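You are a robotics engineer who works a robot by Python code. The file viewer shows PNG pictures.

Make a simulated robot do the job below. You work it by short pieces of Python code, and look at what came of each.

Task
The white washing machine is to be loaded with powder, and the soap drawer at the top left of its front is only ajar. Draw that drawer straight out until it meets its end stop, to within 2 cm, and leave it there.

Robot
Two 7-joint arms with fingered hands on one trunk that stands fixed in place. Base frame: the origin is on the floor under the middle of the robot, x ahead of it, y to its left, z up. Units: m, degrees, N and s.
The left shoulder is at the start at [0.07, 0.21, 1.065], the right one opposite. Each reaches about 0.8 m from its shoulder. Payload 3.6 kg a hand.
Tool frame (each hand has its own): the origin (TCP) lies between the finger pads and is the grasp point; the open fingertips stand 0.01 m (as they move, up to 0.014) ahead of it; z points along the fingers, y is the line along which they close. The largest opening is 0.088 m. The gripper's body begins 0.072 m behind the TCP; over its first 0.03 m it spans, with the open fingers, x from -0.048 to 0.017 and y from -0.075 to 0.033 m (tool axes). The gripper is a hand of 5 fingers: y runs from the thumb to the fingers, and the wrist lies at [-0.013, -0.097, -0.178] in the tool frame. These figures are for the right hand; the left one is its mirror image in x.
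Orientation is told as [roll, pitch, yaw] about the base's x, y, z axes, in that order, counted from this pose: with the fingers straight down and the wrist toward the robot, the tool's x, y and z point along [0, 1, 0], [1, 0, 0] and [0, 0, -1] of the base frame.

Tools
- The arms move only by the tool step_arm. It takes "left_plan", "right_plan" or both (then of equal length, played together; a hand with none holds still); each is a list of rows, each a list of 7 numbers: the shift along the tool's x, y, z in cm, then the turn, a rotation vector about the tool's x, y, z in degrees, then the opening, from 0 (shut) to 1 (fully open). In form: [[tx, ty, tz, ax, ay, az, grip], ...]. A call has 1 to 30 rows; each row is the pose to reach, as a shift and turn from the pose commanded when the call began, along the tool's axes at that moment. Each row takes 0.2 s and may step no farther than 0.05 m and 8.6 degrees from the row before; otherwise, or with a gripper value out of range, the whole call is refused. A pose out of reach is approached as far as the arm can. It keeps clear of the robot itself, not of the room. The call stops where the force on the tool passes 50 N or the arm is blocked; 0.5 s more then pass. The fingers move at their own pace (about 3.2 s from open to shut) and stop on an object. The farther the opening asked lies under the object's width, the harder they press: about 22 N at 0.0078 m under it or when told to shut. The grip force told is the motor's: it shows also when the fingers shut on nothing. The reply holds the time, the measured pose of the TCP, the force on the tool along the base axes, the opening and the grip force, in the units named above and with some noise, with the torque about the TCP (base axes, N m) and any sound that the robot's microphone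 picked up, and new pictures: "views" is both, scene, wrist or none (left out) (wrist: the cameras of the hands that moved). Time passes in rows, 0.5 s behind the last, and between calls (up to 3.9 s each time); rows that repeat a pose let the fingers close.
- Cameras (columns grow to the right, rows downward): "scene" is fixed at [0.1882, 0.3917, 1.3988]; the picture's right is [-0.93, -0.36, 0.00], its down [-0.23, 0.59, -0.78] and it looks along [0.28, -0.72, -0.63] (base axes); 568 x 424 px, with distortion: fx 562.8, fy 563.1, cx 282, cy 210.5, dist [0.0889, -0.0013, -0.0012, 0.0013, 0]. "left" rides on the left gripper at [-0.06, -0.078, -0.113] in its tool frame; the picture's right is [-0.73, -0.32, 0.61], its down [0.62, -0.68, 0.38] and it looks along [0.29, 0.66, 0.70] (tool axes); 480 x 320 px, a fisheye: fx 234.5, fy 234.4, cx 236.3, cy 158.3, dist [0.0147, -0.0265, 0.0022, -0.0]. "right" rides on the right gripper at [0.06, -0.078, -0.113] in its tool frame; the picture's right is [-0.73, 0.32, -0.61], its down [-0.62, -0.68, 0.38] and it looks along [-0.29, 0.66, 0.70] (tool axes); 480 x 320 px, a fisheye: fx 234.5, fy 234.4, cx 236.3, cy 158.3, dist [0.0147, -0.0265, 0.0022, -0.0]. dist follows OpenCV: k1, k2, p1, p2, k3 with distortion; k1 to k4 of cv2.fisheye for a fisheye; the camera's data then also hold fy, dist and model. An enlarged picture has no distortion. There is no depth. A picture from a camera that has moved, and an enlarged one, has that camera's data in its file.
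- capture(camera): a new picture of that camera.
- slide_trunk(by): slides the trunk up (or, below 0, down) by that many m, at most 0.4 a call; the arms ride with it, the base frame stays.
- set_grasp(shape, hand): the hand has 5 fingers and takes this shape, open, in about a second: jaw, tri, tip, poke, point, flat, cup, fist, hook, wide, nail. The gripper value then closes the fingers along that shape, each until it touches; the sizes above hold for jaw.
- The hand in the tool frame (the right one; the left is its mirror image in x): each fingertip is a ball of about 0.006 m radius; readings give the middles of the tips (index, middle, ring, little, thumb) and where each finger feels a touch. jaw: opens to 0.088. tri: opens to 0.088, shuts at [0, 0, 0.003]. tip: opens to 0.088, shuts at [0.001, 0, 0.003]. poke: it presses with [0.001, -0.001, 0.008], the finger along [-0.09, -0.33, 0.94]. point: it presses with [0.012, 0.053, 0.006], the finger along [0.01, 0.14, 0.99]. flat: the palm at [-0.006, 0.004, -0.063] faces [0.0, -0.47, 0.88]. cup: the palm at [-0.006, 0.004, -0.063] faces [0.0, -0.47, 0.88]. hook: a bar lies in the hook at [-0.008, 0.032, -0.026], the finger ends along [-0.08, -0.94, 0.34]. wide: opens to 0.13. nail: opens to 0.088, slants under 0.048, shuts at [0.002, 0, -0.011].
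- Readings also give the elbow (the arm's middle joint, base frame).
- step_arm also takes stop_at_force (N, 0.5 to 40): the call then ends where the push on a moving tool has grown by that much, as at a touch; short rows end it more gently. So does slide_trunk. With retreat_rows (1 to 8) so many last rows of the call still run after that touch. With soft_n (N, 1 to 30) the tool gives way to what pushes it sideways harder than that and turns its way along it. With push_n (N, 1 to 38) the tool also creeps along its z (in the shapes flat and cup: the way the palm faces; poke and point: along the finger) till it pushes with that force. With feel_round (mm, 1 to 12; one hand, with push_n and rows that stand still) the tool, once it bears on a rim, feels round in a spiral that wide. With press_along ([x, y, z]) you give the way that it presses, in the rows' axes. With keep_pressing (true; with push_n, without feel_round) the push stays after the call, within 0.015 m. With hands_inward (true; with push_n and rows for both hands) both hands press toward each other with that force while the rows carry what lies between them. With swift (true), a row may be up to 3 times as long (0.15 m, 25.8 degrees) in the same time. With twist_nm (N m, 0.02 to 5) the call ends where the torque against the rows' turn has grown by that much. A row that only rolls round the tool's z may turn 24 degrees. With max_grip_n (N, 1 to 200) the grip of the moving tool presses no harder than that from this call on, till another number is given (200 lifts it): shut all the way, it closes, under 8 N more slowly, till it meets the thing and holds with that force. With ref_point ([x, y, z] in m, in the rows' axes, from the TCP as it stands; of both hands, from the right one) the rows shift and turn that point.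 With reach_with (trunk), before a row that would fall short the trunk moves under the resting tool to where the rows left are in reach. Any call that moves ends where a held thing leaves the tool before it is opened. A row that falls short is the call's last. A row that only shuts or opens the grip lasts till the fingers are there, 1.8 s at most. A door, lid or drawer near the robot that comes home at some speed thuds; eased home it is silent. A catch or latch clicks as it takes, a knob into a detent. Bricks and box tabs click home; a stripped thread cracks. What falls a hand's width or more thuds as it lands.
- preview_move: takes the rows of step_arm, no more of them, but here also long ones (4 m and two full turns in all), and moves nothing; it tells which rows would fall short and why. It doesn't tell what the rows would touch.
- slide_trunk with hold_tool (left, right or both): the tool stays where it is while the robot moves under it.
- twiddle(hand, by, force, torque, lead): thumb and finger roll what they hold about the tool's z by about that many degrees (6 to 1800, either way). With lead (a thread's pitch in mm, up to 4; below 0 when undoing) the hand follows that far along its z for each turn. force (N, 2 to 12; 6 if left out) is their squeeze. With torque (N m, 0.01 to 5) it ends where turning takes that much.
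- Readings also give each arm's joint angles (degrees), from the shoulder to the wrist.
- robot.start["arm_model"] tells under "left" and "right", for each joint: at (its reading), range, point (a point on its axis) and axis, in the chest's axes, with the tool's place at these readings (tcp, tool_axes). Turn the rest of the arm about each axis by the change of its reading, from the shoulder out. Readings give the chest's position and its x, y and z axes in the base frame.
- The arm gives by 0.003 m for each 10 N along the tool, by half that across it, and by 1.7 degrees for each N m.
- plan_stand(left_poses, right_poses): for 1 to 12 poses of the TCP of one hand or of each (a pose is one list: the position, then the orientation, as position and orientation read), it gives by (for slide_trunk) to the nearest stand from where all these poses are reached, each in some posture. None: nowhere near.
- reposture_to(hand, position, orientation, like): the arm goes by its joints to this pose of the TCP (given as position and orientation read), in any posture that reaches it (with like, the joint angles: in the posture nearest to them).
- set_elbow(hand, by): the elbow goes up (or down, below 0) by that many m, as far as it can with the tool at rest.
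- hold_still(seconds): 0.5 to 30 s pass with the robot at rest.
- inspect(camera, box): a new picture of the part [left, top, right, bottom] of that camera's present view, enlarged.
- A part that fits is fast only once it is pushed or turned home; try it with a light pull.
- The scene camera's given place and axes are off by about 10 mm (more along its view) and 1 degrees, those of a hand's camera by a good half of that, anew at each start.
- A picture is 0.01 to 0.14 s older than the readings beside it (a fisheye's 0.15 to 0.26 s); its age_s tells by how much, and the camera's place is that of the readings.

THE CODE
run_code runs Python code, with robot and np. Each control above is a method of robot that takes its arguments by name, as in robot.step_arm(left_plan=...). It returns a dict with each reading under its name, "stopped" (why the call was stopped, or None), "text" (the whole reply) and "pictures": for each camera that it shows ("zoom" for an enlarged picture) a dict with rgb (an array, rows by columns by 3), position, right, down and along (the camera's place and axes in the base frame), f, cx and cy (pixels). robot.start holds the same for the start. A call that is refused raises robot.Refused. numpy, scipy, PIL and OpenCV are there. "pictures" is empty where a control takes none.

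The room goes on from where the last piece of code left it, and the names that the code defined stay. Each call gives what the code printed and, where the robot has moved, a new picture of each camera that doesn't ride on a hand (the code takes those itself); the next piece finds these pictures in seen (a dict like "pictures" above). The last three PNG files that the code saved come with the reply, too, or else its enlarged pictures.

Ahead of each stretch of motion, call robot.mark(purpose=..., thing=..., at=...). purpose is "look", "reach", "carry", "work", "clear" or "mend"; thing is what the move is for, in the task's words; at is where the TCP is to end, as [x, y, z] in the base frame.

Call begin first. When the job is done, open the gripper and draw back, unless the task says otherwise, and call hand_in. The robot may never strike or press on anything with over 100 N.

Request:
begin()

```text
The code runs in /workdir/runs/start0.
time: 0.0
left_position: [0.574, 0.1078, 1.0174]
left_orientation: [0.0, 0.1, -0.1]
left_contact_force: [-0.2, 0.3, -0.1]
left_ft_torque: [0.0, -0.02, 0.01]
left_gripper_width: 0.0877
left_grip_force: 0.1
left_shape: jaw
left_fingertips: [[-0.0052, 0.0494, 0.0012], [0.0086, 0.0495, 0.0034], [0.0234, 0.0499, -0.0003], [0.0369, 0.0483, -0.0161], [0.0006, -0.0502, 0.0019]]
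left_joint angles: [108.3, 35.9, -90.6, 98.5, 73.1, -80.9, 64.0]
left_elbow: [0.3222, 0.3659, 1.1475]
right_position: [0.4641, -0.3272, 1.0011]
right_orientation: [0.1, 0.1, 0.0]
right_contact_force: [-0.3, 0.0, 0.4]
right_ft_torque: [0.02, 0.02, 0.0]
right_gripper_width: 0.0879
right_grip_force: 0.1
right_shape: jaw
right_fingertips: [[0.0047, 0.0495, 0.002], [-0.0092, 0.0501, 0.0031], [-0.0225, 0.0498, -0.0008], [-0.036, 0.0481, -0.0164], [-0.0002, -0.0499, 0.0015]]
right_joint angles: [-6.8, 114.0, 16.8, 121.7, 90.0, -56.1, 44.3]
right_elbow: [0.1114, -0.4854, 1.193]
trunk travel left (down, up): [-0.601, 0.339]
chest position: [0.0025, -0.0005, 1.0657]
chest axes: [[1.0, -0.0002, -0.0025], [0.0002, 1.0, 0.0007], [0.0025, -0.0007, 1.0]]
at 0 s; pictures: scene
```

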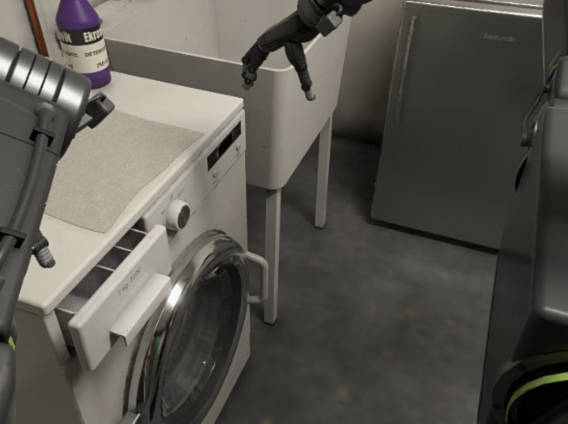

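```python
from PIL import Image
import cv2
print(robot.start.keys())
print({k:(v if k!='rgb' else v.shape) for k,v in robot.start['pictures']['scene'].items()})
z=robot.inspect(camera='scene', box=[30,200,220,390])
print(z['text'])
Z=z['pictures']['zoom']
print({k:(v if k!='rgb' else v.shape) for k,v in Z.items()})
Image.fromarray(Z['rgb']).save('z.png')
l=robot.capture(camera='left'); L0=l['pictures']['left']
r=robot.capture(camera='right'); R0=r['pictures']['right']
for n,p in (('l',L0),('r',R0)):
    print({k:(v if k!='rgb' else v.shape) for k,v in p.items()})
    Image.fromarray(p['rgb']).resize((1200,800),Image.LANCZOS).save(n+'.png')
print(robot.start['arm_model'])
```

```text
dict_keys(['stopped', 'text', 'time', 'left_position', 'left_orientation', 'left_contact_force', 'left_ft_torque', 'left_gripper_width', 'left_grip_force', 'left_shape', 'left_fingertips', 'left_joint angles', 'left_elbow', 'right_position', 'right_orientation', 'right_contact_force', 'right_ft_torque', 'right_gripper_width', 'right_grip_force', 'right_shape', 'right_fingertips', 'right_joint angles', 'right_elbow', 'trunk travel left (down, up)', 'chest position', 'chest axes', 'pictures', 'arm_model'])
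{'position': array([0.1882, 0.3917, 1.3988]), 'right': array([-0.9317, -0.3632,  0.    ]), 'down': array([-0.2295,  0.5887, -0.7751]), 'along': array([ 0.2815, -0.7221, -0.6319]), 'f': 562.8, 'cx': 282.0, 'cy': 210.5, 'fy': 563.1, 'dist': array([ 0.0889, -0.0013, -0.0012,  0.0013,  0.    ]), 'model': 'radial', 'age_s': 0.046, 'rgb': (424, 568, 3)}
2.24 times; it has an f, cx and cy of its own
{'position': array([0.1882, 0.3917, 1.3988]), 'right': array([-0.9317, -0.3632,  0.    ]), 'down': array([-0.2295,  0.5887, -0.7751]), 'along': array([ 0.2815, -0.7221, -0.6319]), 'f': 1258.6, 'cx': 630.2, 'cy': 23.4, 'age_s': 0.046, 'rgb': (421, 568, 3)}
{'position': array([0.4973, 0.0477, 1.1284]), 'right': array([-0.322 , -0.7255, -0.6083]), 'down': array([-0.6817,  0.6235, -0.3827]), 'along': array([ 0.657 ,  0.2915, -0.6953]), 'f': 234.5, 'cx': 236.3, 'cy': 158.3, 'fy': 234.4, 'dist': array([ 0.0147, -0.0265,  0.0022, -0.    ]), 'model': 'fisheye', 'age_s': 0.213, 'rgb': (320, 480, 3)}
{'position': array([ 0.3891, -0.2674,  1.1148]), 'right': array([ 0.3227, -0.7264,  0.6068]), 'down': array([-0.6821, -0.623 , -0.383 ]), 'along': array([ 0.6562, -0.2903, -0.6965]), 'f': 234.5, 'cx': 236.3, 'cy': 158.3, 'fy': 234.4, 'dist': array([ 0.0147, -0.0265,  0.0022, -0.    ]), 'model': 'fisheye', 'age_s': 0.2, 'rgb': (320, 480, 3)}
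{'left': {'at': [108.32, 35.92, -90.6, 98.49, 73.09, -80.93, 64.04], 'range': [[-66.0, 170.0], [-23.0, 147.0], [-147.0, 147.0], [2.0, 144.0], [-164.0, 164.0], [-81.0, 81.0], [-172.0, 172.0]], 'point': [[0.0673, 0.1432, 0.0002], [0.0673, 0.2111, 0.0002], [0.138, 0.2651, 0.0237], [0.3193, 0.3675, 0.0838], [0.3848, 0.2983, 0.1047], [0.472, 0.1225, 0.1318], [0.5053, 0.1225, 0.088]], 'axis': [[0.0, -1.0, 0.0007], [-0.3167, 0.0007, 0.9485], [-0.7681, -0.5868, -0.2561], [0.3108, 0.0078, -0.9504], [-0.4403, 0.8874, -0.1367], [-0.7155, -0.4387, -0.5436], [-0.605, 0.0002, 0.7962]], 'slides': [False, False, False, False, False, False, False], 'tcp': [0.5696, 0.1099, -0.0457], 'tool_axes': [[-0.0008, 1.0, -0.0008], [1.0, 0.0008, 0.004], [0.004, -0.0008, -1.0]]}, 'right': {'at': [-6.81, 114.02, 16.76, 121.72, 90.02, -56.12, 44.32], 'range': [[-66.0, 170.0], [-23.0, 147.0], [-147.0, 147.0], [2.0, 144.0], [-164.0, 164.0], [-81.0, 81.0], [-172.0, 172.0]], 'point': [[0.0673, -0.1416, 0.0004], [0.0673, -0.2095, 0.0005], [0.0717, -0.2935, 0.0377], [0.1104, -0.4862, 0.1291], [0.2021, -0.453, 0.1335], [0.3625, -0.3381, 0.1166], [0.3958, -0.3381, 0.0729]], 'axis': [[0.0, -1.0, 0.0007], [-0.9932, 0.0001, 0.1161], [0.0473, -0.9131, 0.405], [-0.1849, 0.3904, 0.9019], [0.8102, 0.58, -0.085], [0.5563, -0.7151, 0.4233], [0.605, -0.0007, -0.7963]], 'slides': [False, False, False, False, False, False, False], 'tcp': [0.4601, -0.3256, -0.0608], 'tool_axes': [[-0.0001, 1.0, -0.0009], [1.0, 0.0001, 0.0039], [0.0039, -0.0009, -1.0]]}}
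at 0 s; pictures: z.png, l.png, r.png
```

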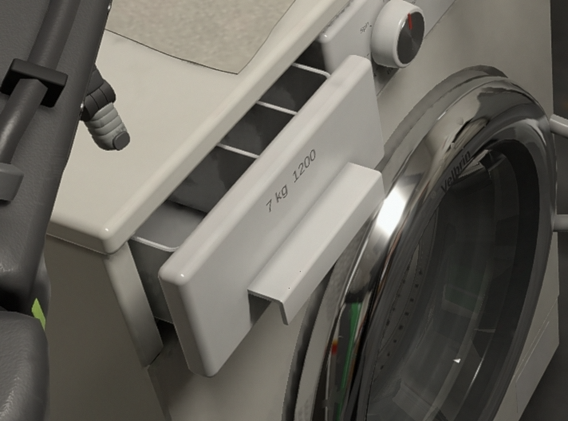

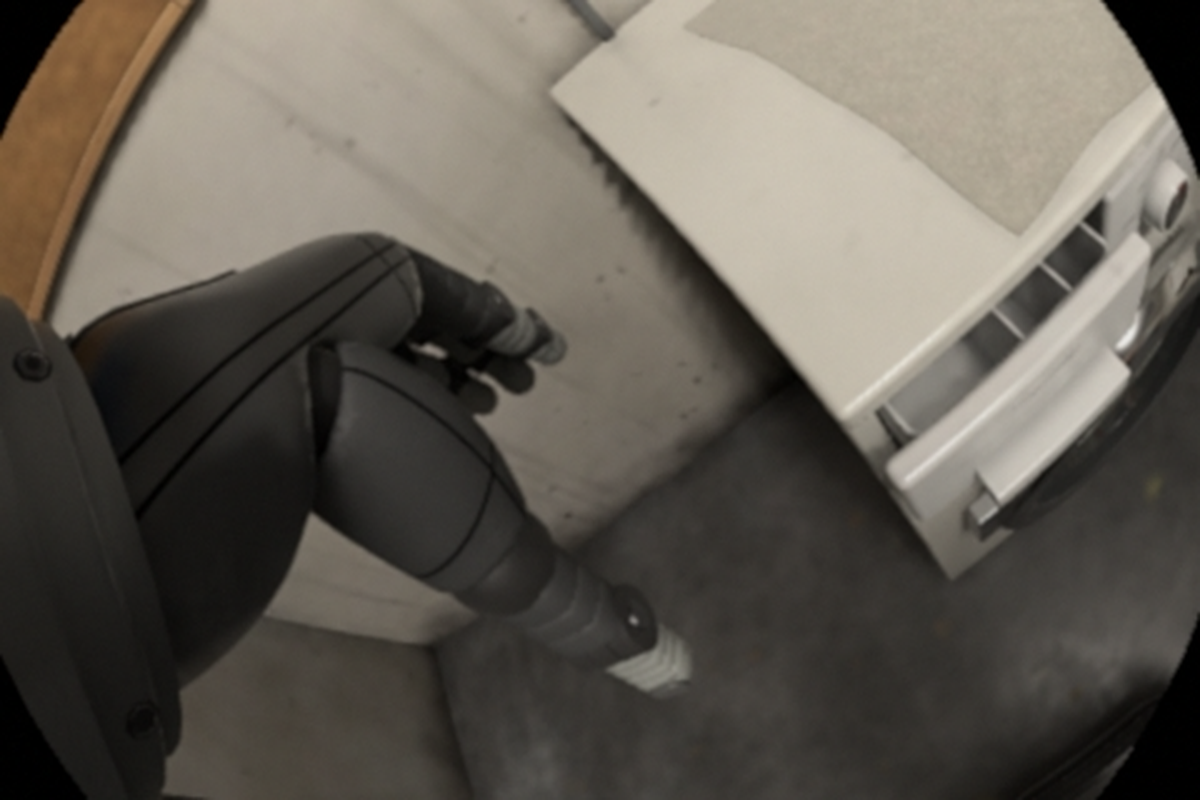

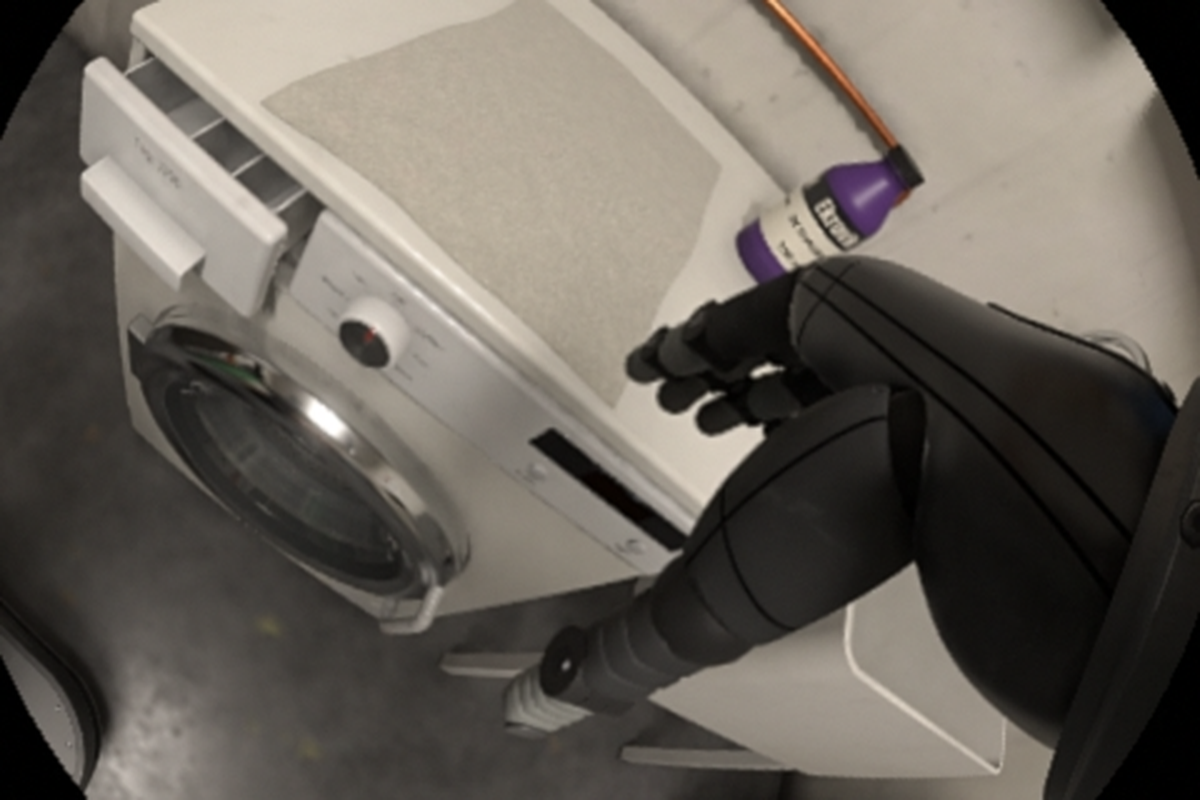

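```python
def zoom(cam, box, name, s=2):
    z=robot.inspect(camera=cam, box=box); Z=z['pictures']['zoom']
    im=Image.fromarray(Z['rgb']); im=im.resize((im.width*s,im.height*s),Image.LANCZOS); im.save(name+'.png')
    print(name,z['text'],{k:(v if k!='rgb' else v.shape) for k,v in Z.items()})
    Z['s']=s
    return Z
ZS=zoom('scene',[40,215,200,375],'zs')
ZL=zoom('left',[325,70,480,225],'zl')
ZR=zoom('right',[20,0,160,140],'zr')
```

```text
zs 2.66 times; it has an f, cx and cy of its own {'position': array([0.1882, 0.3917, 1.3988]), 'right': array([-0.9317, -0.3632,  0.    ]), 'down': array([-0.2295,  0.5887, -0.7751]), 'along': array([ 0.2815, -0.7221, -0.6319]), 'f': 1494.3, 'cx': 708.8, 'cy': -12.1, 'age_s': 0.046, 'rgb': (421, 568, 3)}
zl 0.77 times; it has an f, cx and cy of its own {'position': array([0.4973, 0.0477, 1.1284]), 'right': array([-0.322 , -0.7255, -0.6083]), 'down': array([-0.6817,  0.6235, -0.3827]), 'along': array([ 0.657 ,  0.2915, -0.6953]), 'f': 180.6, 'cx': 92.6, 'cy': 387.1, 'age_s': 0.213, 'rgb': (480, 480, 3)}
zr 0.99 times; it has an f, cx and cy of its own {'position': array([ 0.3891, -0.2674,  1.1148]), 'right': array([ 0.3227, -0.7264,  0.6068]), 'down': array([-0.6821, -0.623 , -0.383 ]), 'along': array([ 0.6562, -0.2903, -0.6965]), 'f': 232.6, 'cx': 498.6, 'cy': 498.6, 'age_s': 0.2, 'rgb': (480, 480, 3)}
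at 0 s; pictures: zs.png, zl.png, zr.png
```

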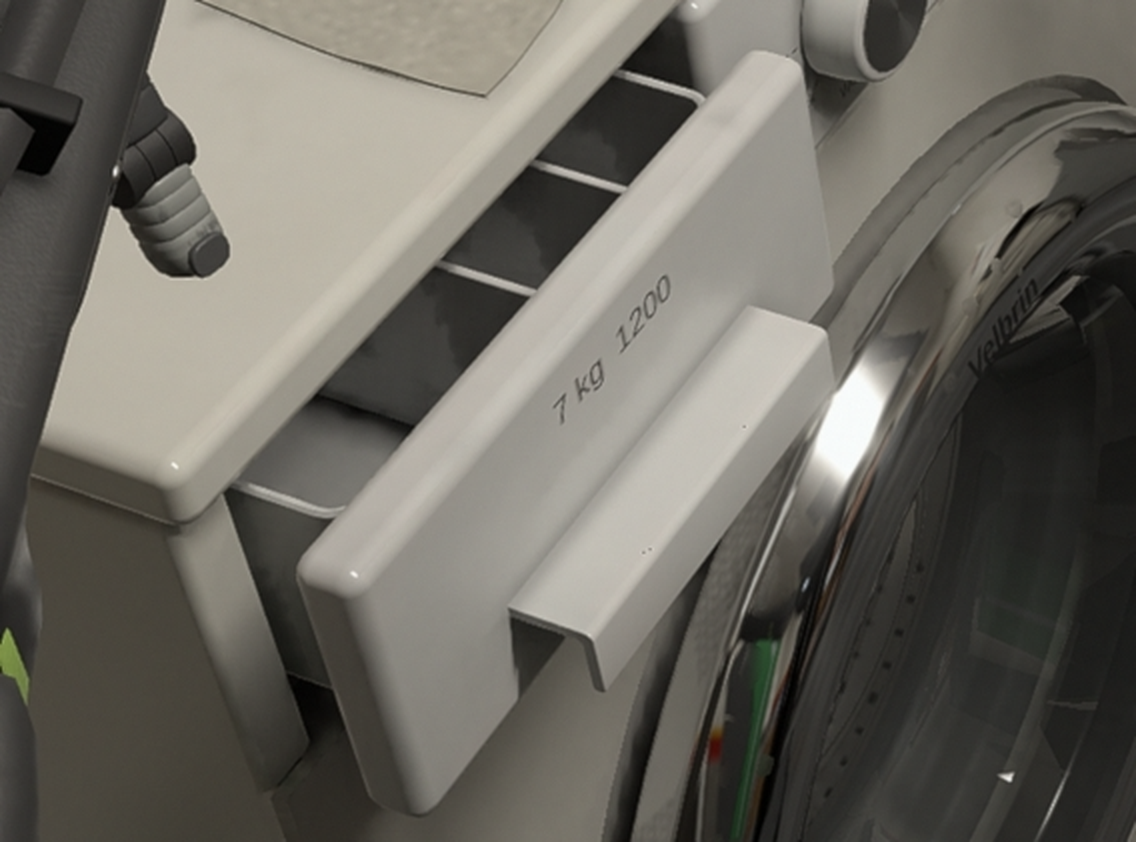

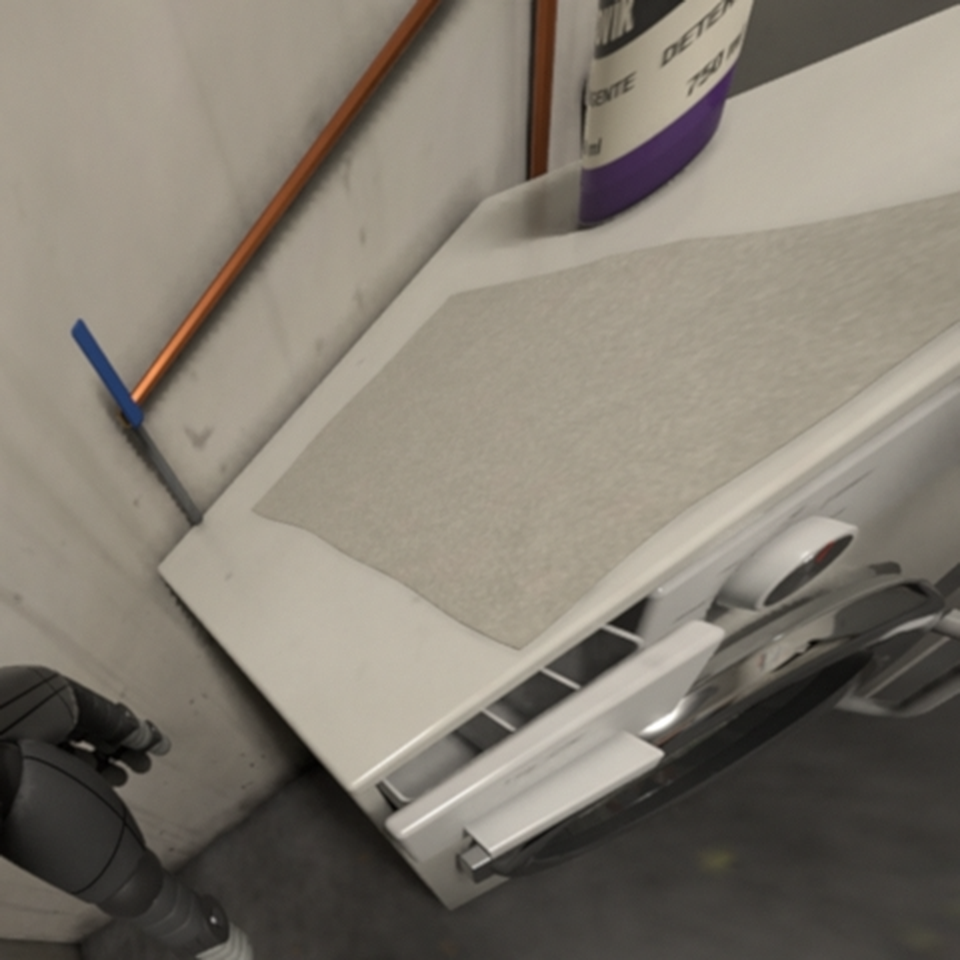

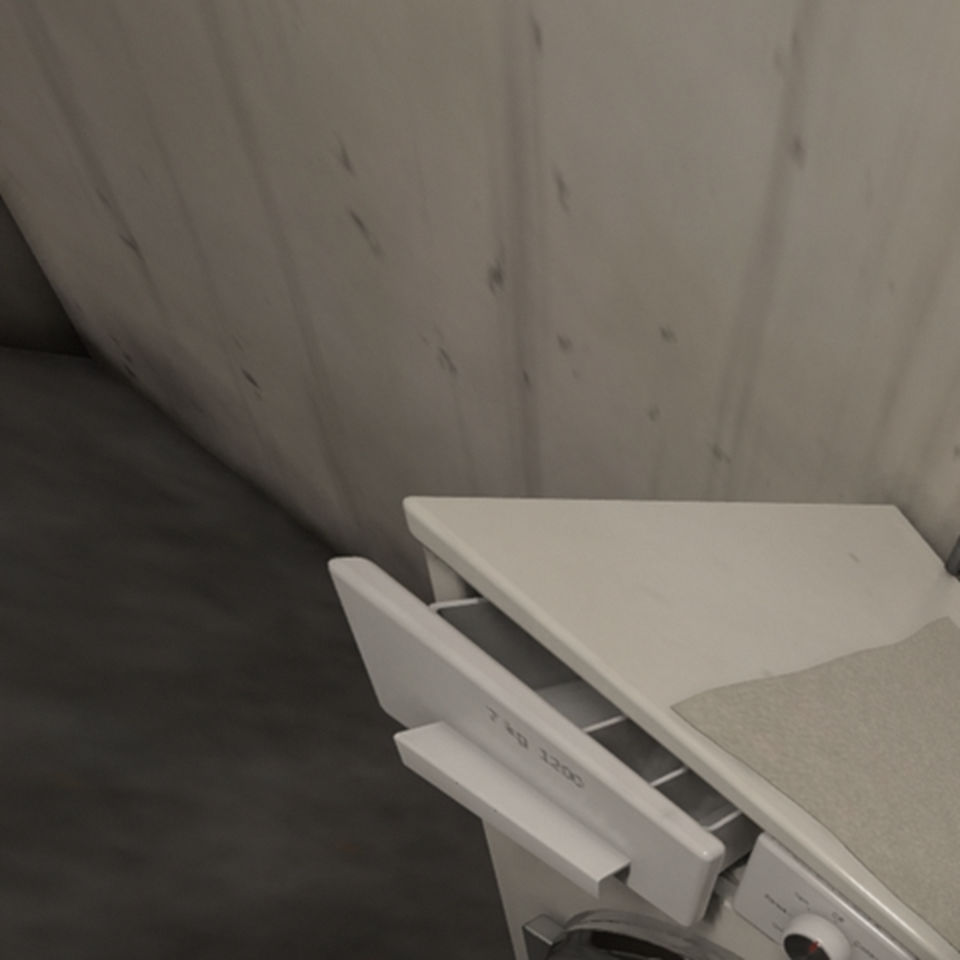

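```python
np.set_printoptions(precision=4,suppress=True)
def ray(P,u,v):
    s=P.get('s',1)
    u=(u+0.5)/s-0.5; v=(v+0.5)/s-0.5
    if P.get('model')=='fisheye':
        K=np.array([[P['f'],0,P['cx']],[0,P['fy'],P['cy']],[0,0,1]])
        x,y=cv2.fisheye.undistortPoints(np.array([[[u,v]]],float),K,np.array(P['dist'],float))[0,0]
    elif P.get('model')=='radial':
        K=np.array([[P['f'],0,P['cx']],[0,P['fy'],P['cy']],[0,0,1]])
        x,y=cv2.undistortPoints(np.array([[[u,v]]],float),K,np.array(P['dist'],float))[0,0]
    else:
        x=(u-P['cx'])/P['f']; y=(v-P['cy'])/P['f']
    d=P['right']*x+P['down']*y+P['along']
    return np.array(P['position']),d/np.linalg.norm(d)
def tri(obs):
    A=np.zeros((3,3));b=np.zeros(3);rs=[ray(*o) for o in obs]
    for o,d in rs:
        M=np.eye(3)-np.outer(d,d);A+=M;b+=M@o
    p=np.linalg.solve(A,b)
    return p,np.array([np.linalg.norm(np.cross(p-o,d)) for o,d in rs])
pts={
'h_root_L':[(ZS,510,608),(ZL,465,829),(ZR,442,721)],
'h_out_L':[(ZS,594,637),(ZL,490,853),(ZR,394,736)],
'h_root_R':[(ZS,751,306),(ZL,622,731),(ZR,630,862)],
'h_out_R':[(ZS,824,329),(ZL,662,751),(ZR,600,879)],
'lip_L':[(ZS,604,690),(ZR,404,765)],
'lip_R':[(ZS,834,384),(ZR,596,896)],
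'front_TL':[(ZS,354,578),(ZL,403,832),(ZR,332,565)],
'front_TR':[(ZS,795,62),(ZL,720,632),(ZR,708,856)],
'cloth':[(ZS,487,96),(ZL,520,649),(ZR,671,707)],
'topcorner':[(ZS,175,467),(ZL,358,784),(ZR,408,501)],
'front_BL':[(ZS,425,812),(ZR,383,707)],
'front_BR':[(ZS,833,290),(ZR,690,926)],
}
T={}
for k,o in pts.items():
    p,e=tri(o);T[k]=p;print(k,p,e, tri(o[1:])[0] if len(o)>2 else '')
```

```text
h_root_L [0.5877 0.0035 0.7729] [0.008  0.0071 0.0046] [ 0.5818 -0.0015  0.7797]
h_out_L [0.5631 0.0032 0.7717] [0.0073 0.0065 0.0057] [ 0.5583 -0.0012  0.7774]
h_root_R [ 0.5886 -0.1167  0.7711] [0.0072 0.0056 0.005 ] [ 0.5838 -0.1193  0.7753]
h_out_R [ 0.5648 -0.1169  0.7714] [0.007  0.006  0.0048] [ 0.5604 -0.1196  0.7764]
lip_L [0.5643 0.0079 0.7471] [0.0063 0.0063] 
lip_R [ 0.5654 -0.1124  0.7457] [0.0048 0.0048] 
front_TL [0.5912 0.044  0.8301] [0.0082 0.0086 0.0068] [0.5844 0.0373 0.8378]
front_TR [ 0.5924 -0.1612  0.8279] [0.0063 0.0046 0.0038] [ 0.5882 -0.1632  0.8305]
cloth [ 0.6422 -0.0899  0.8579] [0.0064 0.0058 0.0032] [ 0.6366 -0.0927  0.8618]
topcorner [0.6321 0.0468 0.8566] [0.0092 0.0098 0.0052] [0.6224 0.0384 0.8659]
front_BL [0.592  0.0525 0.7377] [0.0057 0.0057] 
front_BR [ 0.5968 -0.1604  0.729 ] [0.0038 0.0038]
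at 0 s; pictures: none, as the robot has not moved
```

```python
ZS2=zoom('scene',[225,25,335,115],'zs2')
ZL2=zoom('left',[160,100,310,290],'zl2')
ZR2=zoom('right',[180,110,330,305],'zr2')
```

```text
zs2 4.77 times; it has an f, cx and cy of its own {'position': array([0.1882, 0.3917, 1.3988]), 'right': array([-0.9317, -0.3632,  0.    ]), 'down': array([-0.2295,  0.5887, -0.7751]), 'along': array([ 0.2815, -0.7221, -0.6319]), 'f': 2682.8, 'cx': 293.6, 'cy': 874.2, 'age_s': 0.046, 'rgb': (421, 568, 3)}
zl2 2.23 times; it has an f, cx and cy of its own {'position': array([0.4973, 0.0477, 1.1284]), 'right': array([-0.322 , -0.7255, -0.6083]), 'down': array([-0.6817,  0.6235, -0.3827]), 'along': array([ 0.657 ,  0.2915, -0.6953]), 'f': 522.5, 'cx': 243.4, 'cy': 137.2, 'age_s': 0.213, 'rgb': (480, 480, 3)}
zr2 2.06 times; it has an f, cx and cy of its own {'position': array([ 0.3891, -0.2674,  1.1148]), 'right': array([ 0.3227, -0.7264,  0.6068]), 'down': array([-0.6821, -0.623 , -0.383 ]), 'along': array([ 0.6562, -0.2903, -0.6965]), 'f': 482.9, 'cx': 189.1, 'cy': 106.3, 'age_s': 0.2, 'rgb': (480, 480, 3)}
at 0 s; pictures: zs2.png, zl2.png, zr2.png
```

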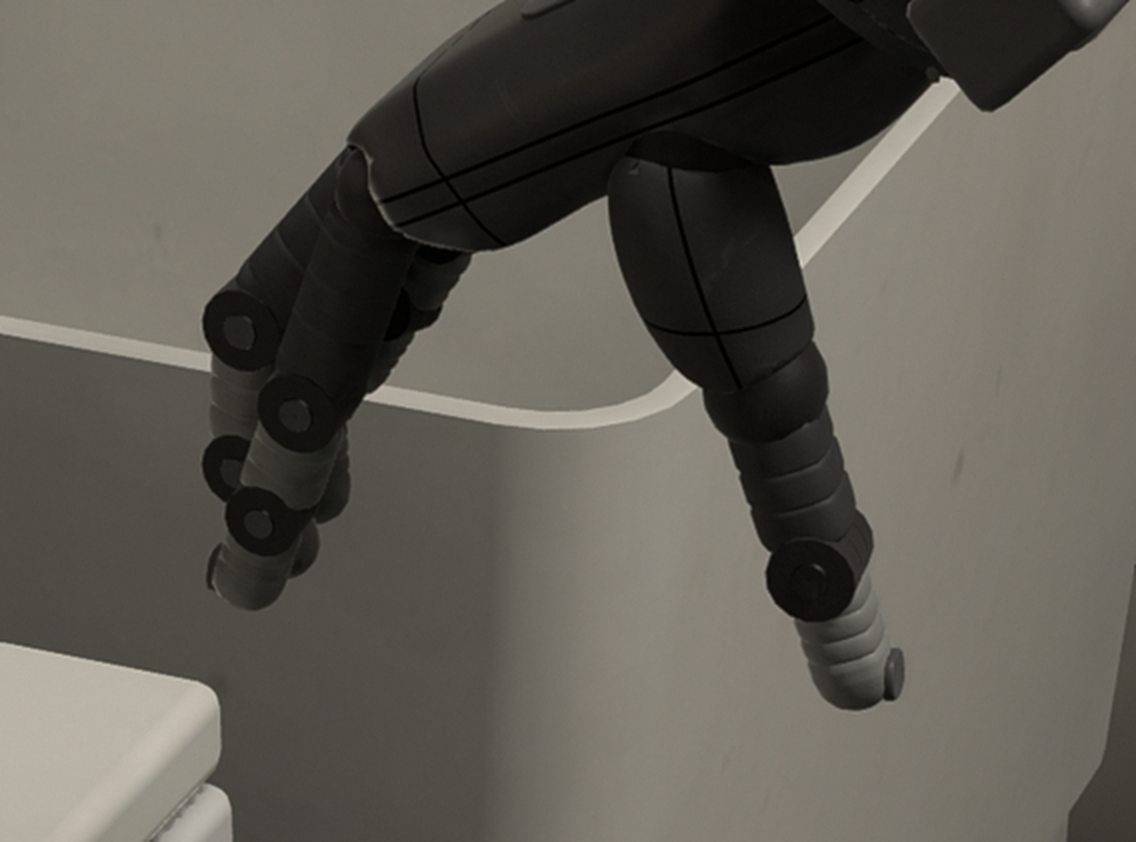

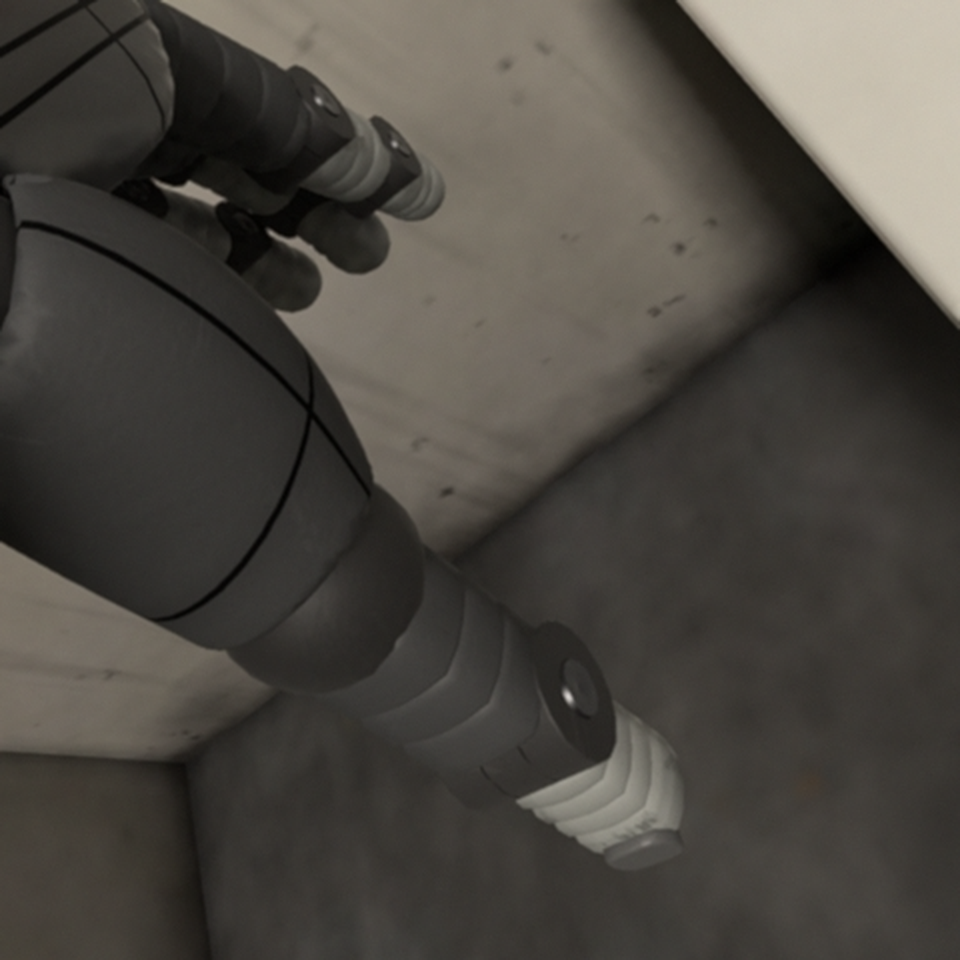

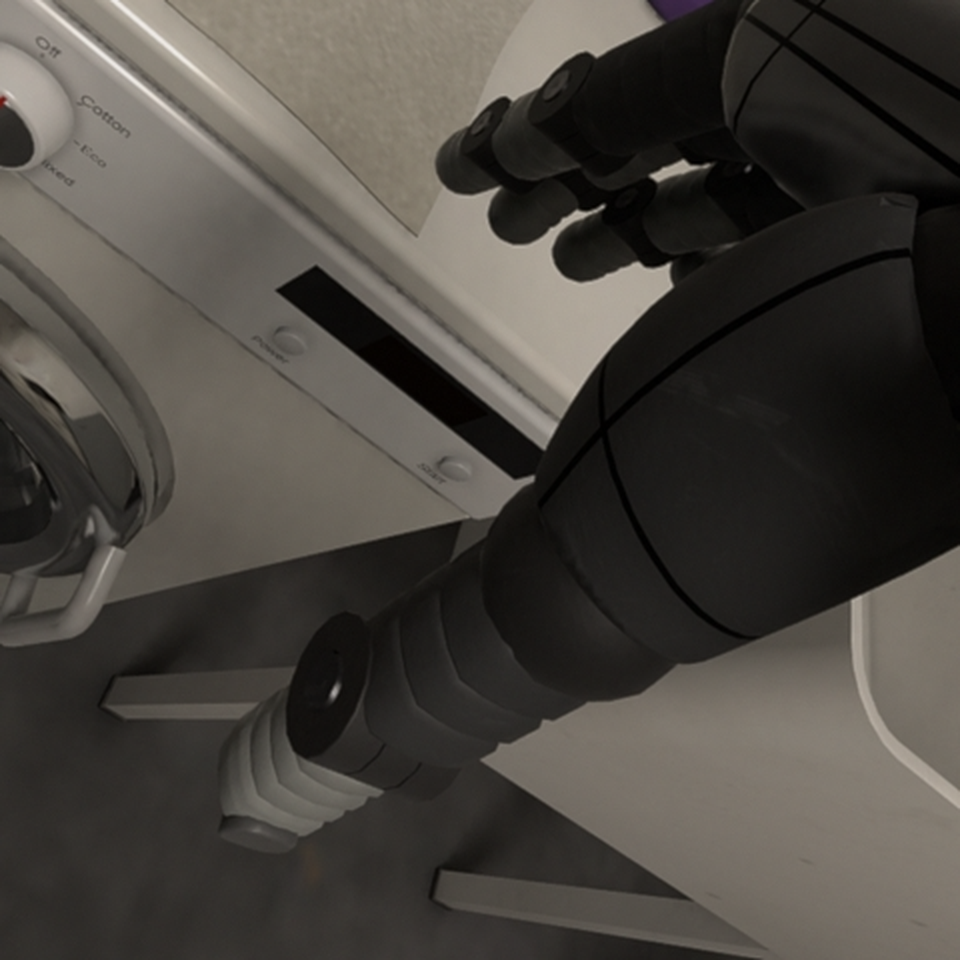

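```python
from scipy.spatial.transform import Rotation as Rot
from scipy.optimize import least_squares
R00=np.array([[0,1,0],[1,0,0],[0,0,-1]],float).T
def Rm(o): return Rot.from_euler('xyz',o,degrees=True).as_matrix()@R00
def ori(R): return Rot.from_matrix(R@R00.T).as_euler('xyz',degrees=True)
S=robot.start
def tipw(st,h,i): return np.array(st[h+'_position'])+Rm(st[h+'_orientation'])@np.array(st[h+'_fingertips'][i])
def proj(P,p,dc=np.zeros(6)):
    Rc=np.array([P['right'],P['down'],P['along']])
    q=Rc@(p-P['position'])-dc[:3]
    q=Rot.from_rotvec(dc[3:]).inv().apply(q)
    s=P.get('s',1)
    if P.get('model')=='fisheye':
        r=np.hypot(q[0],q[1]);th=np.arctan2(r,q[2]);k=P['dist']
        td=th*(1+k[0]*th**2+k[1]*th**4+k[2]*th**6+k[3]*th**8)
        u=P['f']*td*q[0]/r+P['cx'];v=P['fy']*td*q[1]/r+P['cy']
    elif P.get('model')=='radial':
        K=np.array([[P['f'],0,P['cx']],[0,P['fy'],P['cy']],[0,0,1]])
        u,v=cv2.projectPoints(q[None],np.zeros(3),np.zeros(3),K,np.array(P['dist'],float))[0][0,0]
    else:
        u=P['f']*q[0]/q[2]+P['cx'];v=P['f']*q[1]/q[2]+P['cy']
    return np.array([(u+.5)*s-.5,(v+.5)*s-.5])
for P,c in ((ZS,0),(ZS2,0),(ZL,1),(ZL2,1),(ZR,2),(ZR2,2)): P['c']=c
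known=[(ZS,tipw(S,'left',4),(187,242),5),(ZS2,tipw(S,'right',4),(853,674),5),(ZS2,tipw(S,'right',0),(250,577),4),
(ZL2,tipw(S,'left',0),(413,190),4),(ZL2,tipw(S,'left',1),(358,242),4),(ZL2,tipw(S,'left',2),(291,280),4),(ZL2,tipw(S,'left',4),(630,790),10),
(ZR2,tipw(S,'right',0),(465,165),4),(ZR2,tipw(S,'right',1),(517,215),4),(ZR2,tipw(S,'right',2),(581,253),4),(ZR2,tipw(S,'right',4),(268,775),10)]
for P,p,uv,s in known: print(proj(P,p),uv)
S0=dict(S['pictures']['scene']);S0['c']=0
pts2=dict(pts)
pts2['cloth2']=[(S0,204.5,133),(ZR2,418,237)]
pts2['cloth3']=[(ZL,253,511),(ZR,948,617)]
pts2['backc']=[(ZL,160,569),(ZR,895,506)]
pts2['start']=[(S0,238.5,151.5),(ZR2,455,468)]
pts2['power']=[(S0,215,175),(ZR2,289,341)]
keys=list(pts2)
x0=np.concatenate([np.zeros(18)]+[tri(pts2[k])[0] for k in keys])
def res(x):
    dc=x[:18].reshape(3,6);X=dict(zip(keys,x[18:].reshape(-1,3)));r=[]
    r+=list(dc[0]/np.array([.007,.007,.012,.012,.012,.012]))
    for c in (1,2): r+=list(dc[c]/np.array([.004,.004,.006,.007,.007,.007]))
    for P,p,uv,s in known: r+=list((proj(P,p,dc[P['c']])-uv)/s)
    for k in keys:
        for P,u,v in pts2[k]:
            sg=(1 if P is S0 else 2.0)*(3 if k.startswith(('front','top')) else 1)
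            r+=list((proj(P,X[k],dc[P['c']])-(u,v))/sg)
    for a,b in (('h_root_L','h_root_R'),('h_out_L','h_out_R'),('cloth','cloth2'),('cloth','cloth3')): r.append((X[a][2]-X[b][2])/.001)
    return np.array(r)
sol=least_squares(res,x0,x_scale=0.01)
DC=sol.x[:18].reshape(3,6);print(DC,sol.cost)
C=np.linalg.inv(sol.jac.T@sol.jac);sd=np.sqrt(np.diag(C))[18:].reshape(-1,3)
X=dict(zip(keys,sol.x[18:].reshape(-1,3)))
for k,s in zip(keys,sd): print(k,X[k],s)
```

```text
[259.3228 270.5652] (187, 242)
[912.9106 683.2929] (853, 674)
[314.5614 592.9827] (250, 577)
[416.0293 222.8759] (413, 190)
[368.3486 278.0941] (358, 242)
[295.3268 320.6235] (291, 280)
[634.434  854.7002] (630, 790)
[432.5493 179.2464] (465, 165)
[481.5665 225.8906] (517, 215)
[543.4418 262.4912] (581, 253)
[224.8522 757.9507] (268, 775)
[[ 0.0054  0.0078  0.0069  0.0082  0.0073 -0.0096]
 [ 0.001   0.006  -0.0004 -0.003  -0.0007  0.0041]
 [-0.0055  0.0009  0.007  -0.0071 -0.0001  0.0025]] 13.848582170498549
h_root_L [0.5821 0.0007 0.7673] [0.0016 0.0012 0.0024]
h_out_L [0.557  0.0004 0.7667] [0.0015 0.0012 0.0024]
h_root_R [ 0.5821 -0.119   0.7672] [0.0016 0.0013 0.0024]
h_out_R [ 0.5582 -0.1192  0.7668] [0.0015 0.0013 0.0023]
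lip_L [0.5574 0.0007 0.7449] [0.0016 0.0013 0.0027]
lip_R [ 0.5566 -0.1177  0.746 ] [0.0016 0.0014 0.0026]
front_TL [0.5857 0.0422 0.8239] [0.002  0.0016 0.0027]
front_TR [ 0.5861 -0.1635  0.8237] [0.0024 0.0026 0.0034]
cloth [ 0.6365 -0.093   0.8515] [0.0016 0.0011 0.0018]
topcorner [0.6277 0.0455 0.8492] [0.0022 0.0016 0.0026]
front_BL [0.5847 0.0446 0.7343] [0.0025 0.0019 0.0037]
front_BR [ 0.5861 -0.1646  0.7307] [0.0033 0.0033 0.005 ]
cloth2 [ 0.6326 -0.3925  0.8516] [0.0023 0.002  0.0021]
cloth3 [ 1.0546 -0.1028  0.8515] [0.0066 0.0023 0.0021]
backc [1.1682 0.0435 0.8494] [0.0132 0.004  0.0053]
start [ 0.6287 -0.5137  0.7446] [0.0051 0.0065 0.0072]
power [ 0.6216 -0.4     0.7569] [0.0035 0.0031 0.0049]
at 0 s; pictures: none, as the robot has not moved
```

```python
AM=S['arm_model']
def fk(h,q,chest=None,full=False):
    m=AM[h];R=np.eye(3);t=np.zeros(3);P=[]
    for i in range(7):
        p=np.array(m['point'][i]);a=np.array(m['axis'][i]);a=a/np.linalg.norm(a)
        P.append(R@p+t)
        Ri=Rot.from_rotvec(a*np.radians(q[i]-m['at'][i])).as_matrix()
        t=R@(p-Ri@p)+t;R=R@Ri
    c=np.array(S['chest position']) if chest is None else chest
    CA=np.array(S['chest axes']).T
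    tcp=CA@(R@np.array(m['tcp'])+t)+c;Rt=CA@R@np.array(m['tool_axes']).T
    if full: return tcp,Rt,np.array([CA@p+c for p in P])
    return tcp,Rt
def ik(h,p,R,q0,w=1e-4,chest=None):
    lo,hi=np.array(AM[h]['range']).T
    def r(q):
        a,B=fk(h,q,chest);return np.concatenate([a-p,0.3*Rot.from_matrix(B@R.T).as_rotvec(),w*np.radians(q-q0)])
    s=least_squares(r,np.clip(q0,lo+.01,hi-.01),bounds=(lo,hi))
    return s.x,np.linalg.norm(s.fun[:6])
def Rup(pitch,yaw=0):
    B=np.array([[0,-1,0],[0,0,-1],[1,0,0]],float).T
    return Rot.from_euler('z',yaw,degrees=True).as_matrix()@Rot.from_euler('y',-pitch,degrees=True).as_matrix()@B
rng=np.random.default_rng(0)
for h in ('right','left'):
    print(h,fk(h,S[h+'_joint angles'],full=True))
    for pit in (0,15):
        R=Rup(pit)
        poses=[[x,-0.06,0.77]+list(ori(R)) for x in (0.58,0.5,0.42,0.38)]
        print(h,pit,ori(R),robot.plan_stand(**{h+'_poses':poses})['text'])
        for x in (0.58,0.42):
            lo,hi=np.array(AM[h]['range']).T
            for k in range(4):
                q0=np.array(S[h+'_joint angles']) if k==0 else rng.uniform(lo,hi)
                q,e=ik(h,np.array([x,-0.06,0.77]),R,q0)
                if e<2e-3: print('  ',x,k,q.round(0),fk(h,q,full=True)[2][3])
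```

```text
right (array([ 0.4626, -0.3261,  1.0039]), array([[-0.0003,  1.    ,  0.0028],
       [ 1.    ,  0.0003, -0.0001],
       [-0.0001,  0.0028, -1.    ]]), array([[ 0.0698, -0.1421,  1.0658],
       [ 0.0698, -0.21  ,  1.0659],
       [ 0.0742, -0.2941,  1.103 ],
       [ 0.1131, -0.4869,  1.1941],
       [ 0.2048, -0.4537,  1.1984],
       [ 0.3652, -0.3388,  1.1814],
       [ 0.3985, -0.3388,  1.1377]]))
solution.py:74: UserWarning: Gimbal lock detected. Setting third angle to zero since it is not possible to uniquely determine all angles.
right 0 [180.  90.   0.] by: 0.0
   0.58 1 [ 103.    2. -147.  102.   27.  -60.  -39.] [ 0.3746 -0.207   1.1107]
right 15 [180.  75.   0.] by: 0.0
   0.58 1 [  10.    3.  -34.   99.  -35.  -51. -134.] [ 0.145  -0.2099  0.7671]
   0.58 3 [  35.   23.  -69.   99.  -25.  -68. -101.] [ 0.245  -0.3051  0.831 ]
   0.42 1 [-35. -23. -21. 124. 142.  26.   8.] [-0.0675 -0.0804  0.8224]
left (array([0.5719, 0.109 , 1.0185]), array([[ 0.0008,  1.    ,  0.0012],
       [ 1.    , -0.0008,  0.    ],
       [ 0.    ,  0.0012, -1.    ]]), array([[0.0698, 0.1427, 1.0658],
       [0.0698, 0.2106, 1.0659],
       [0.1406, 0.2645, 1.0892],
       [0.3222, 0.3668, 1.1489],
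       [0.3877, 0.2975, 1.1695],
       [0.4748, 0.1216, 1.1962],
       [0.508 , 0.1216, 1.1523]]))
left 0 [180.  90.   0.] by: -0.2
   0.58 0 [ 101.  -18. -145.   85.   45.  -57.  -43.] [0.3556 0.0999 1.0987]
   0.42 3 [  -1.   -7.  -56.  111.  -46.  -81. -133.] [0.0816 0.1495 0.764 ]
left 15 [180.  75.   0.] by: 0.0
   0.58 0 [  93.  -19. -147.   82.   30.  -72.  -36.] [0.3559 0.0965 1.0548]
   0.58 1 [ 48.   4. -85.  82. 160.  77.  90.] [0.2992 0.2046 0.8601]
   0.58 2 [  9. -21. -30.  82. 123.  45.  47.] [0.1375 0.0846 0.7928]
   0.58 3 [   8.  -23.  -28.   82.  -58.  -43. -134.] [0.134  0.0793 0.7945]
   0.42 2 [-26. -23. -39. 106. 105.  39.  46.] [-0.0297  0.0746  0.8079]
at 0 s; pictures: scene
```

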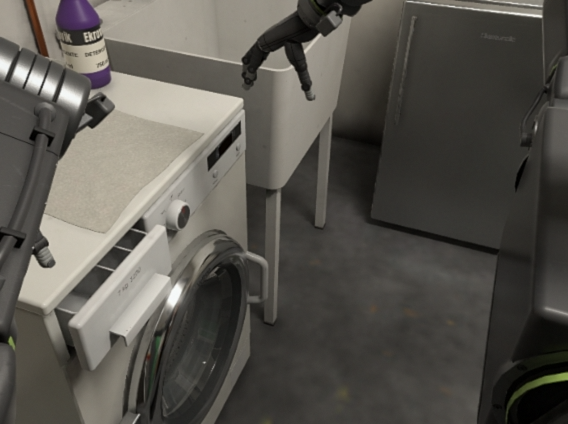

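```python
import warnings; warnings.filterwarnings('ignore')
def rows_from(p0,R0,poses,g):
    out=[]
    for i,(p,R) in enumerate(poses):
        gi=g[i] if hasattr(g,'__len__') else g
        out.append([float(v) for v in list(R0.T@(np.array(p)-p0)*100)+list(Rot.from_matrix(R0.T@R).as_rotvec(degrees=True))+[gi]])
    return out
for h in ('right','left'):
    p0=np.array(S[h+'_position']);R0_=Rm(S[h+'_orientation'])
    for pit,yaw in ((-90,0),(-75,0),(-60,0),(-90,25),(-75,25)):
        R=Rm([0,pit,yaw if h=='right' else -yaw])
        poses=[([0.5,-0.06,0.76],R)]+[([x,-0.06,0.756],R) for x in (0.565,0.5,0.45,0.40,0.35)]
        r=robot.preview_move(**{h+'_plan':rows_from(p0,R0_,poses,0.6)})
        print(h,pit,yaw,r['text'])
        q=np.array(S[h+'_joint angles'])
        for p,R in poses[::2]:
            q,e=ik(h,np.array(p),R,q);P=fk(h,q,full=True)[2]
            print('    ',p,q.round(0),round(e,4),P[3],P[5])
```

```text
right -90 0 right hand would fall short: row 1, 2, 3, 4, 5, 6 (row 1: joint 4 at its end (1 is at the shoulder); short by 0.241 m and 60.0 degrees; another posture of the arm reaches the last pose; with reach_with the robot looks for a place from which the rows are in reach)
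right fingertips at the last pose, as now bent (base frame): [[0.352, -0.055, 0.805], [0.353, -0.069, 0.806], [0.35, -0.083, 0.806], [0.334, -0.096, 0.804], [0.351, -0.06, 0.706]]
     [0.5, -0.06, 0.76] [  20.   21.  -71.   80. -108.  -81.  125.] 0.0 [ 0.18   -0.2944  0.7908] [ 0.3222 -0.0727  0.6632]
     [0.5, -0.06, 0.756] [  19.   20.  -71.   79. -109.  -81.  126.] 0.0 [ 0.1779 -0.2917  0.7891] [ 0.3222 -0.0727  0.6592]
     [0.4, -0.06, 0.756] [   3.   24.  -66.   93. -121.  -81.  121.] 0.0 [ 0.096  -0.3097  0.7755] [ 0.2222 -0.0727  0.6592]
right -75 0 right hand would fall short: row 1, 2, 3, 4, 5, 6 (row 1: joint 1, 4, 6 at its end (1 is at the shoulder); short by 0.179 m and 37.0 degrees; another posture of the arm reaches the last pose; with reach_with the robot looks for a place from which the rows are in reach)
right fingertips at the last pose, as now bent (base frame): [[0.365, -0.055, 0.803], [0.366, -0.069, 0.804], [0.363, -0.083, 0.805], [0.347, -0.096, 0.807], [0.338, -0.06, 0.708]]
     [0.5, -0.06, 0.76] [-66. 147.  23. 128. -30. -81. 142.] 0.2026 [ 0.3214 -0.3675  1.1486] [ 0.3451 -0.2007  0.9093]
     [0.5, -0.06, 0.756] [-66. 147.  23. 128. -30. -81. 142.] 0.2049 [ 0.3214 -0.3676  1.1485] [ 0.3445 -0.2018  0.9084]
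     [0.4, -0.06, 0.756] [-66. 123.  12. 144. -57. -81. 130.] 0.2258 [ 0.2399 -0.4631  1.1105] [ 0.2401 -0.2577  0.9019]
right -60 0 right hand would fall short: row 1, 2, 3, 4, 5, 6 (row 1: joint 1, 6 at its end (1 is at the shoulder); short by 0.157 m and 26.0 degrees; another posture of the arm reaches the last pose; with reach_with the robot looks for a place from which the rows are in reach)
right fingertips at the last pose, as now bent (base frame): [[0.376, -0.055, 0.798], [0.378, -0.069, 0.798], [0.375, -0.083, 0.8], [0.36, -0.096, 0.806], [0.326, -0.06, 0.712]]
     [0.5, -0.06, 0.76] [-66. 147.  25. 132. -20. -81. 141.] 0.161 [ 0.3217 -0.3668  1.1491] [ 0.3268 -0.1887  0.9169]
     [0.5, -0.06, 0.756] [-66. 147.  25. 132. -20. -81. 141.] 0.1635 [ 0.3216 -0.3669  1.149 ] [ 0.3262 -0.19    0.916 ]
     [0.4, -0.06, 0.756] [-66. 147.  22. 139. -23. -81. 141.] 0.1863 [ 0.3212 -0.368   1.1482] [ 0.2885 -0.1922  0.9165]
right -90 25 right hand would fall short: row 1, 2, 3, 4, 5, 6 (row 1: joint 1, 6 at its end (1 is at the shoulder); short by 0.158 m and 41.0 degrees; another posture of the arm reaches the last pose; with reach_with the robot looks for a place from which the rows are in reach)
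right fingertips at the last pose, as now bent (base frame): [[0.35, -0.054, 0.805], [0.357, -0.066, 0.806], [0.36, -0.08, 0.806], [0.351, -0.099, 0.804], [0.351, -0.059, 0.706]]
     [0.5, -0.06, 0.76] [  4.  18. -38.  81.  25.  54. -10.] 0.0 [ 0.112  -0.2884  0.7709] [ 0.3442 -0.1465  0.6631]
     [0.5, -0.06, 0.756] [  4.  18. -38.  80.  25.  55. -10.] 0.0 [ 0.1131 -0.2871  0.7707] [ 0.3442 -0.1465  0.6591]
     [0.4, -0.06, 0.756] [-12.  23. -38.  95.  24.  57. -16.] 0.0 [ 0.0333 -0.3115  0.7772] [ 0.2442 -0.1465  0.6591]
right -75 25 right hand would fall short: row 1, 2, 3, 4, 5, 6 (row 1: joint 1, 6 at its end (1 is at the shoulder); short by 0.134 m and 30.0 degrees; another posture of the arm reaches the last pose; with reach_with the robot looks for a place from which the rows are in reach)
right fingertips at the last pose, as now bent (base frame): [[0.361, -0.049, 0.803], [0.368, -0.061, 0.804], [0.372, -0.075, 0.805], [0.363, -0.094, 0.807], [0.339, -0.065, 0.708]]
     [0.5, -0.06, 0.76] [ -2.  21. -33.  97.  32.  30. -17.] 0.0 [ 0.0837 -0.3055  0.7732] [ 0.327  -0.1546  0.7124]
     [0.5, -0.06, 0.756] [ -2.  21. -33.  96.  32.  30. -17.] 0.0 [ 0.0846 -0.3053  0.7732] [ 0.327  -0.1546  0.7084]
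     [0.4, -0.06, 0.756] [-19.  25. -33. 109.  30.  34. -23.] 0.0 [ 0.0014 -0.3234  0.7876] [ 0.2269 -0.1545  0.7084]
left -90 0 left hand would fall short: row 1, 2, 3, 4, 5, 6 (row 1: joint 3, 6 at its end (1 is at the shoulder); short by 0.173 m and 49.0 degrees; another posture of the arm reaches the last pose; with reach_with the robot looks for a place from which the rows are in reach)
left fingertips at the last pose, as now bent (base frame): [[0.352, -0.064, 0.804], [0.353, -0.05, 0.805], [0.35, -0.036, 0.805], [0.334, -0.023, 0.803], [0.352, -0.059, 0.705]]
     [0.5, -0.06, 0.76] [  21.    0.  -71.   63. -113.  -81.  122.] 0.0 [0.1889 0.184  0.7829] [ 0.3221 -0.0474  0.6631]
     [0.5, -0.06, 0.756] [  21.   -0.  -70.   62. -114.  -81.  123.] 0.0 [0.1867 0.181  0.7822] [ 0.3221 -0.0474  0.6591]
     [0.4, -0.06, 0.756] [   5.    4.  -68.   77. -126.  -81.  116.] 0.0 [0.1097 0.2031 0.7603] [ 0.2221 -0.0474  0.6591]
left -75 0 left hand would fall short: row 1, 2, 3, 4, 5, 6 (row 1: joint 3, 6 at its end (1 is at the shoulder); short by 0.15 m and 35.0 degrees; another posture of the arm reaches the last pose; with reach_with the robot looks for a place from which the rows are in reach)
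left fingertips at the last pose, as now bent (base frame): [[0.365, -0.064, 0.802], [0.366, -0.05, 0.803], [0.363, -0.036, 0.804], [0.347, -0.023, 0.806], [0.339, -0.059, 0.707]]
     [0.5, -0.06, 0.76] [ 28.   7. -83.  80. -85. -81. 106.] 0.0 [0.2178 0.2199 0.7957] [ 0.3031 -0.0475  0.7125]
     [0.5, -0.06, 0.756] [ 28.   7. -82.  79. -86. -81. 107.] 0.0 [0.2163 0.2184 0.7948] [ 0.3031 -0.0475  0.7085]
     [0.4, -0.06, 0.756] [  11.    9.  -79.   91. -100.  -81.  100.] 0.0 [0.1364 0.2317 0.7657] [ 0.2031 -0.0475  0.7085]
left -60 0 left hand would fall short: row 1, 2, 3, 4, 5, 6 (row 1: joint 3, 6 at its end (1 is at the shoulder); short by 0.117 m and 22.0 degrees; another posture of the arm reaches the last pose; with reach_with the robot looks for a place from which the rows are in reach)
left fingertips at the last pose, as now bent (base frame): [[0.377, -0.064, 0.797], [0.378, -0.05, 0.797], [0.375, -0.036, 0.799], [0.36, -0.023, 0.805], [0.326, -0.059, 0.711]]
     [0.5, -0.06, 0.76] [ 32.  10. -84.  92. -65. -81.  95.] 0.0 [0.2342 0.2353 0.8063] [ 0.2975 -0.0475  0.765 ]
     [0.5, -0.06, 0.756] [ 32.  10. -84.  91. -65. -81.  95.] 0.0 [0.2335 0.2346 0.8058] [ 0.2975 -0.0475  0.761 ]
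     [0.4, -0.06, 0.756] [ 14.  11. -80. 103. -81. -81.  87.] 0.0 [0.1462 0.2406 0.7688] [ 0.1975 -0.0475  0.761 ]
left -90 25 every row is in reach
left fingertips at the last pose, as now bent (base frame): [[0.35, -0.065, 0.804], [0.357, -0.052, 0.805], [0.36, -0.038, 0.805], [0.351, -0.02, 0.803], [0.351, -0.06, 0.705]]
     [0.5, -0.06, 0.76] [ 39.  14. -98.  71. -99. -81. 138.] 0.0 [0.2581 0.2542 0.8258] [0.3441 0.0266 0.6631]
     [0.5, -0.06, 0.756] [  38.   13.  -97.   70. -100.  -81.  139.] 0.0 [0.2554 0.252  0.8233] [0.3441 0.0266 0.6591]
     [0.4, -0.06, 0.756] [  26.   19.  -94.   85. -110.  -81.  128.] 0.0 [0.199  0.2817 0.7952] [0.2441 0.0266 0.6591]
left -75 25 every row is in reach
left fingertips at the last pose, as now bent (base frame): [[0.362, -0.07, 0.802], [0.369, -0.058, 0.803], [0.372, -0.044, 0.804], [0.363, -0.025, 0.806], [0.34, -0.054, 0.707]]
     [0.5, -0.06, 0.76] [  53.   17. -113.   88.  -72.  -81.  128.] 0.0 [0.3026 0.2767 0.875 ] [0.3268 0.0346 0.7125]
     [0.5, -0.06, 0.756] [  52.   17. -113.   87.  -73.  -81.  128.] 0.0 [0.3011 0.2754 0.8728] [0.3268 0.0346 0.7085]
     [0.4, -0.06, 0.756] [  37.   22. -107.  100.  -86.  -81.  115.] 0.0 [0.2418 0.3018 0.8269] [0.2268 0.0346 0.7085]
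at 0 s; pictures: scene
```

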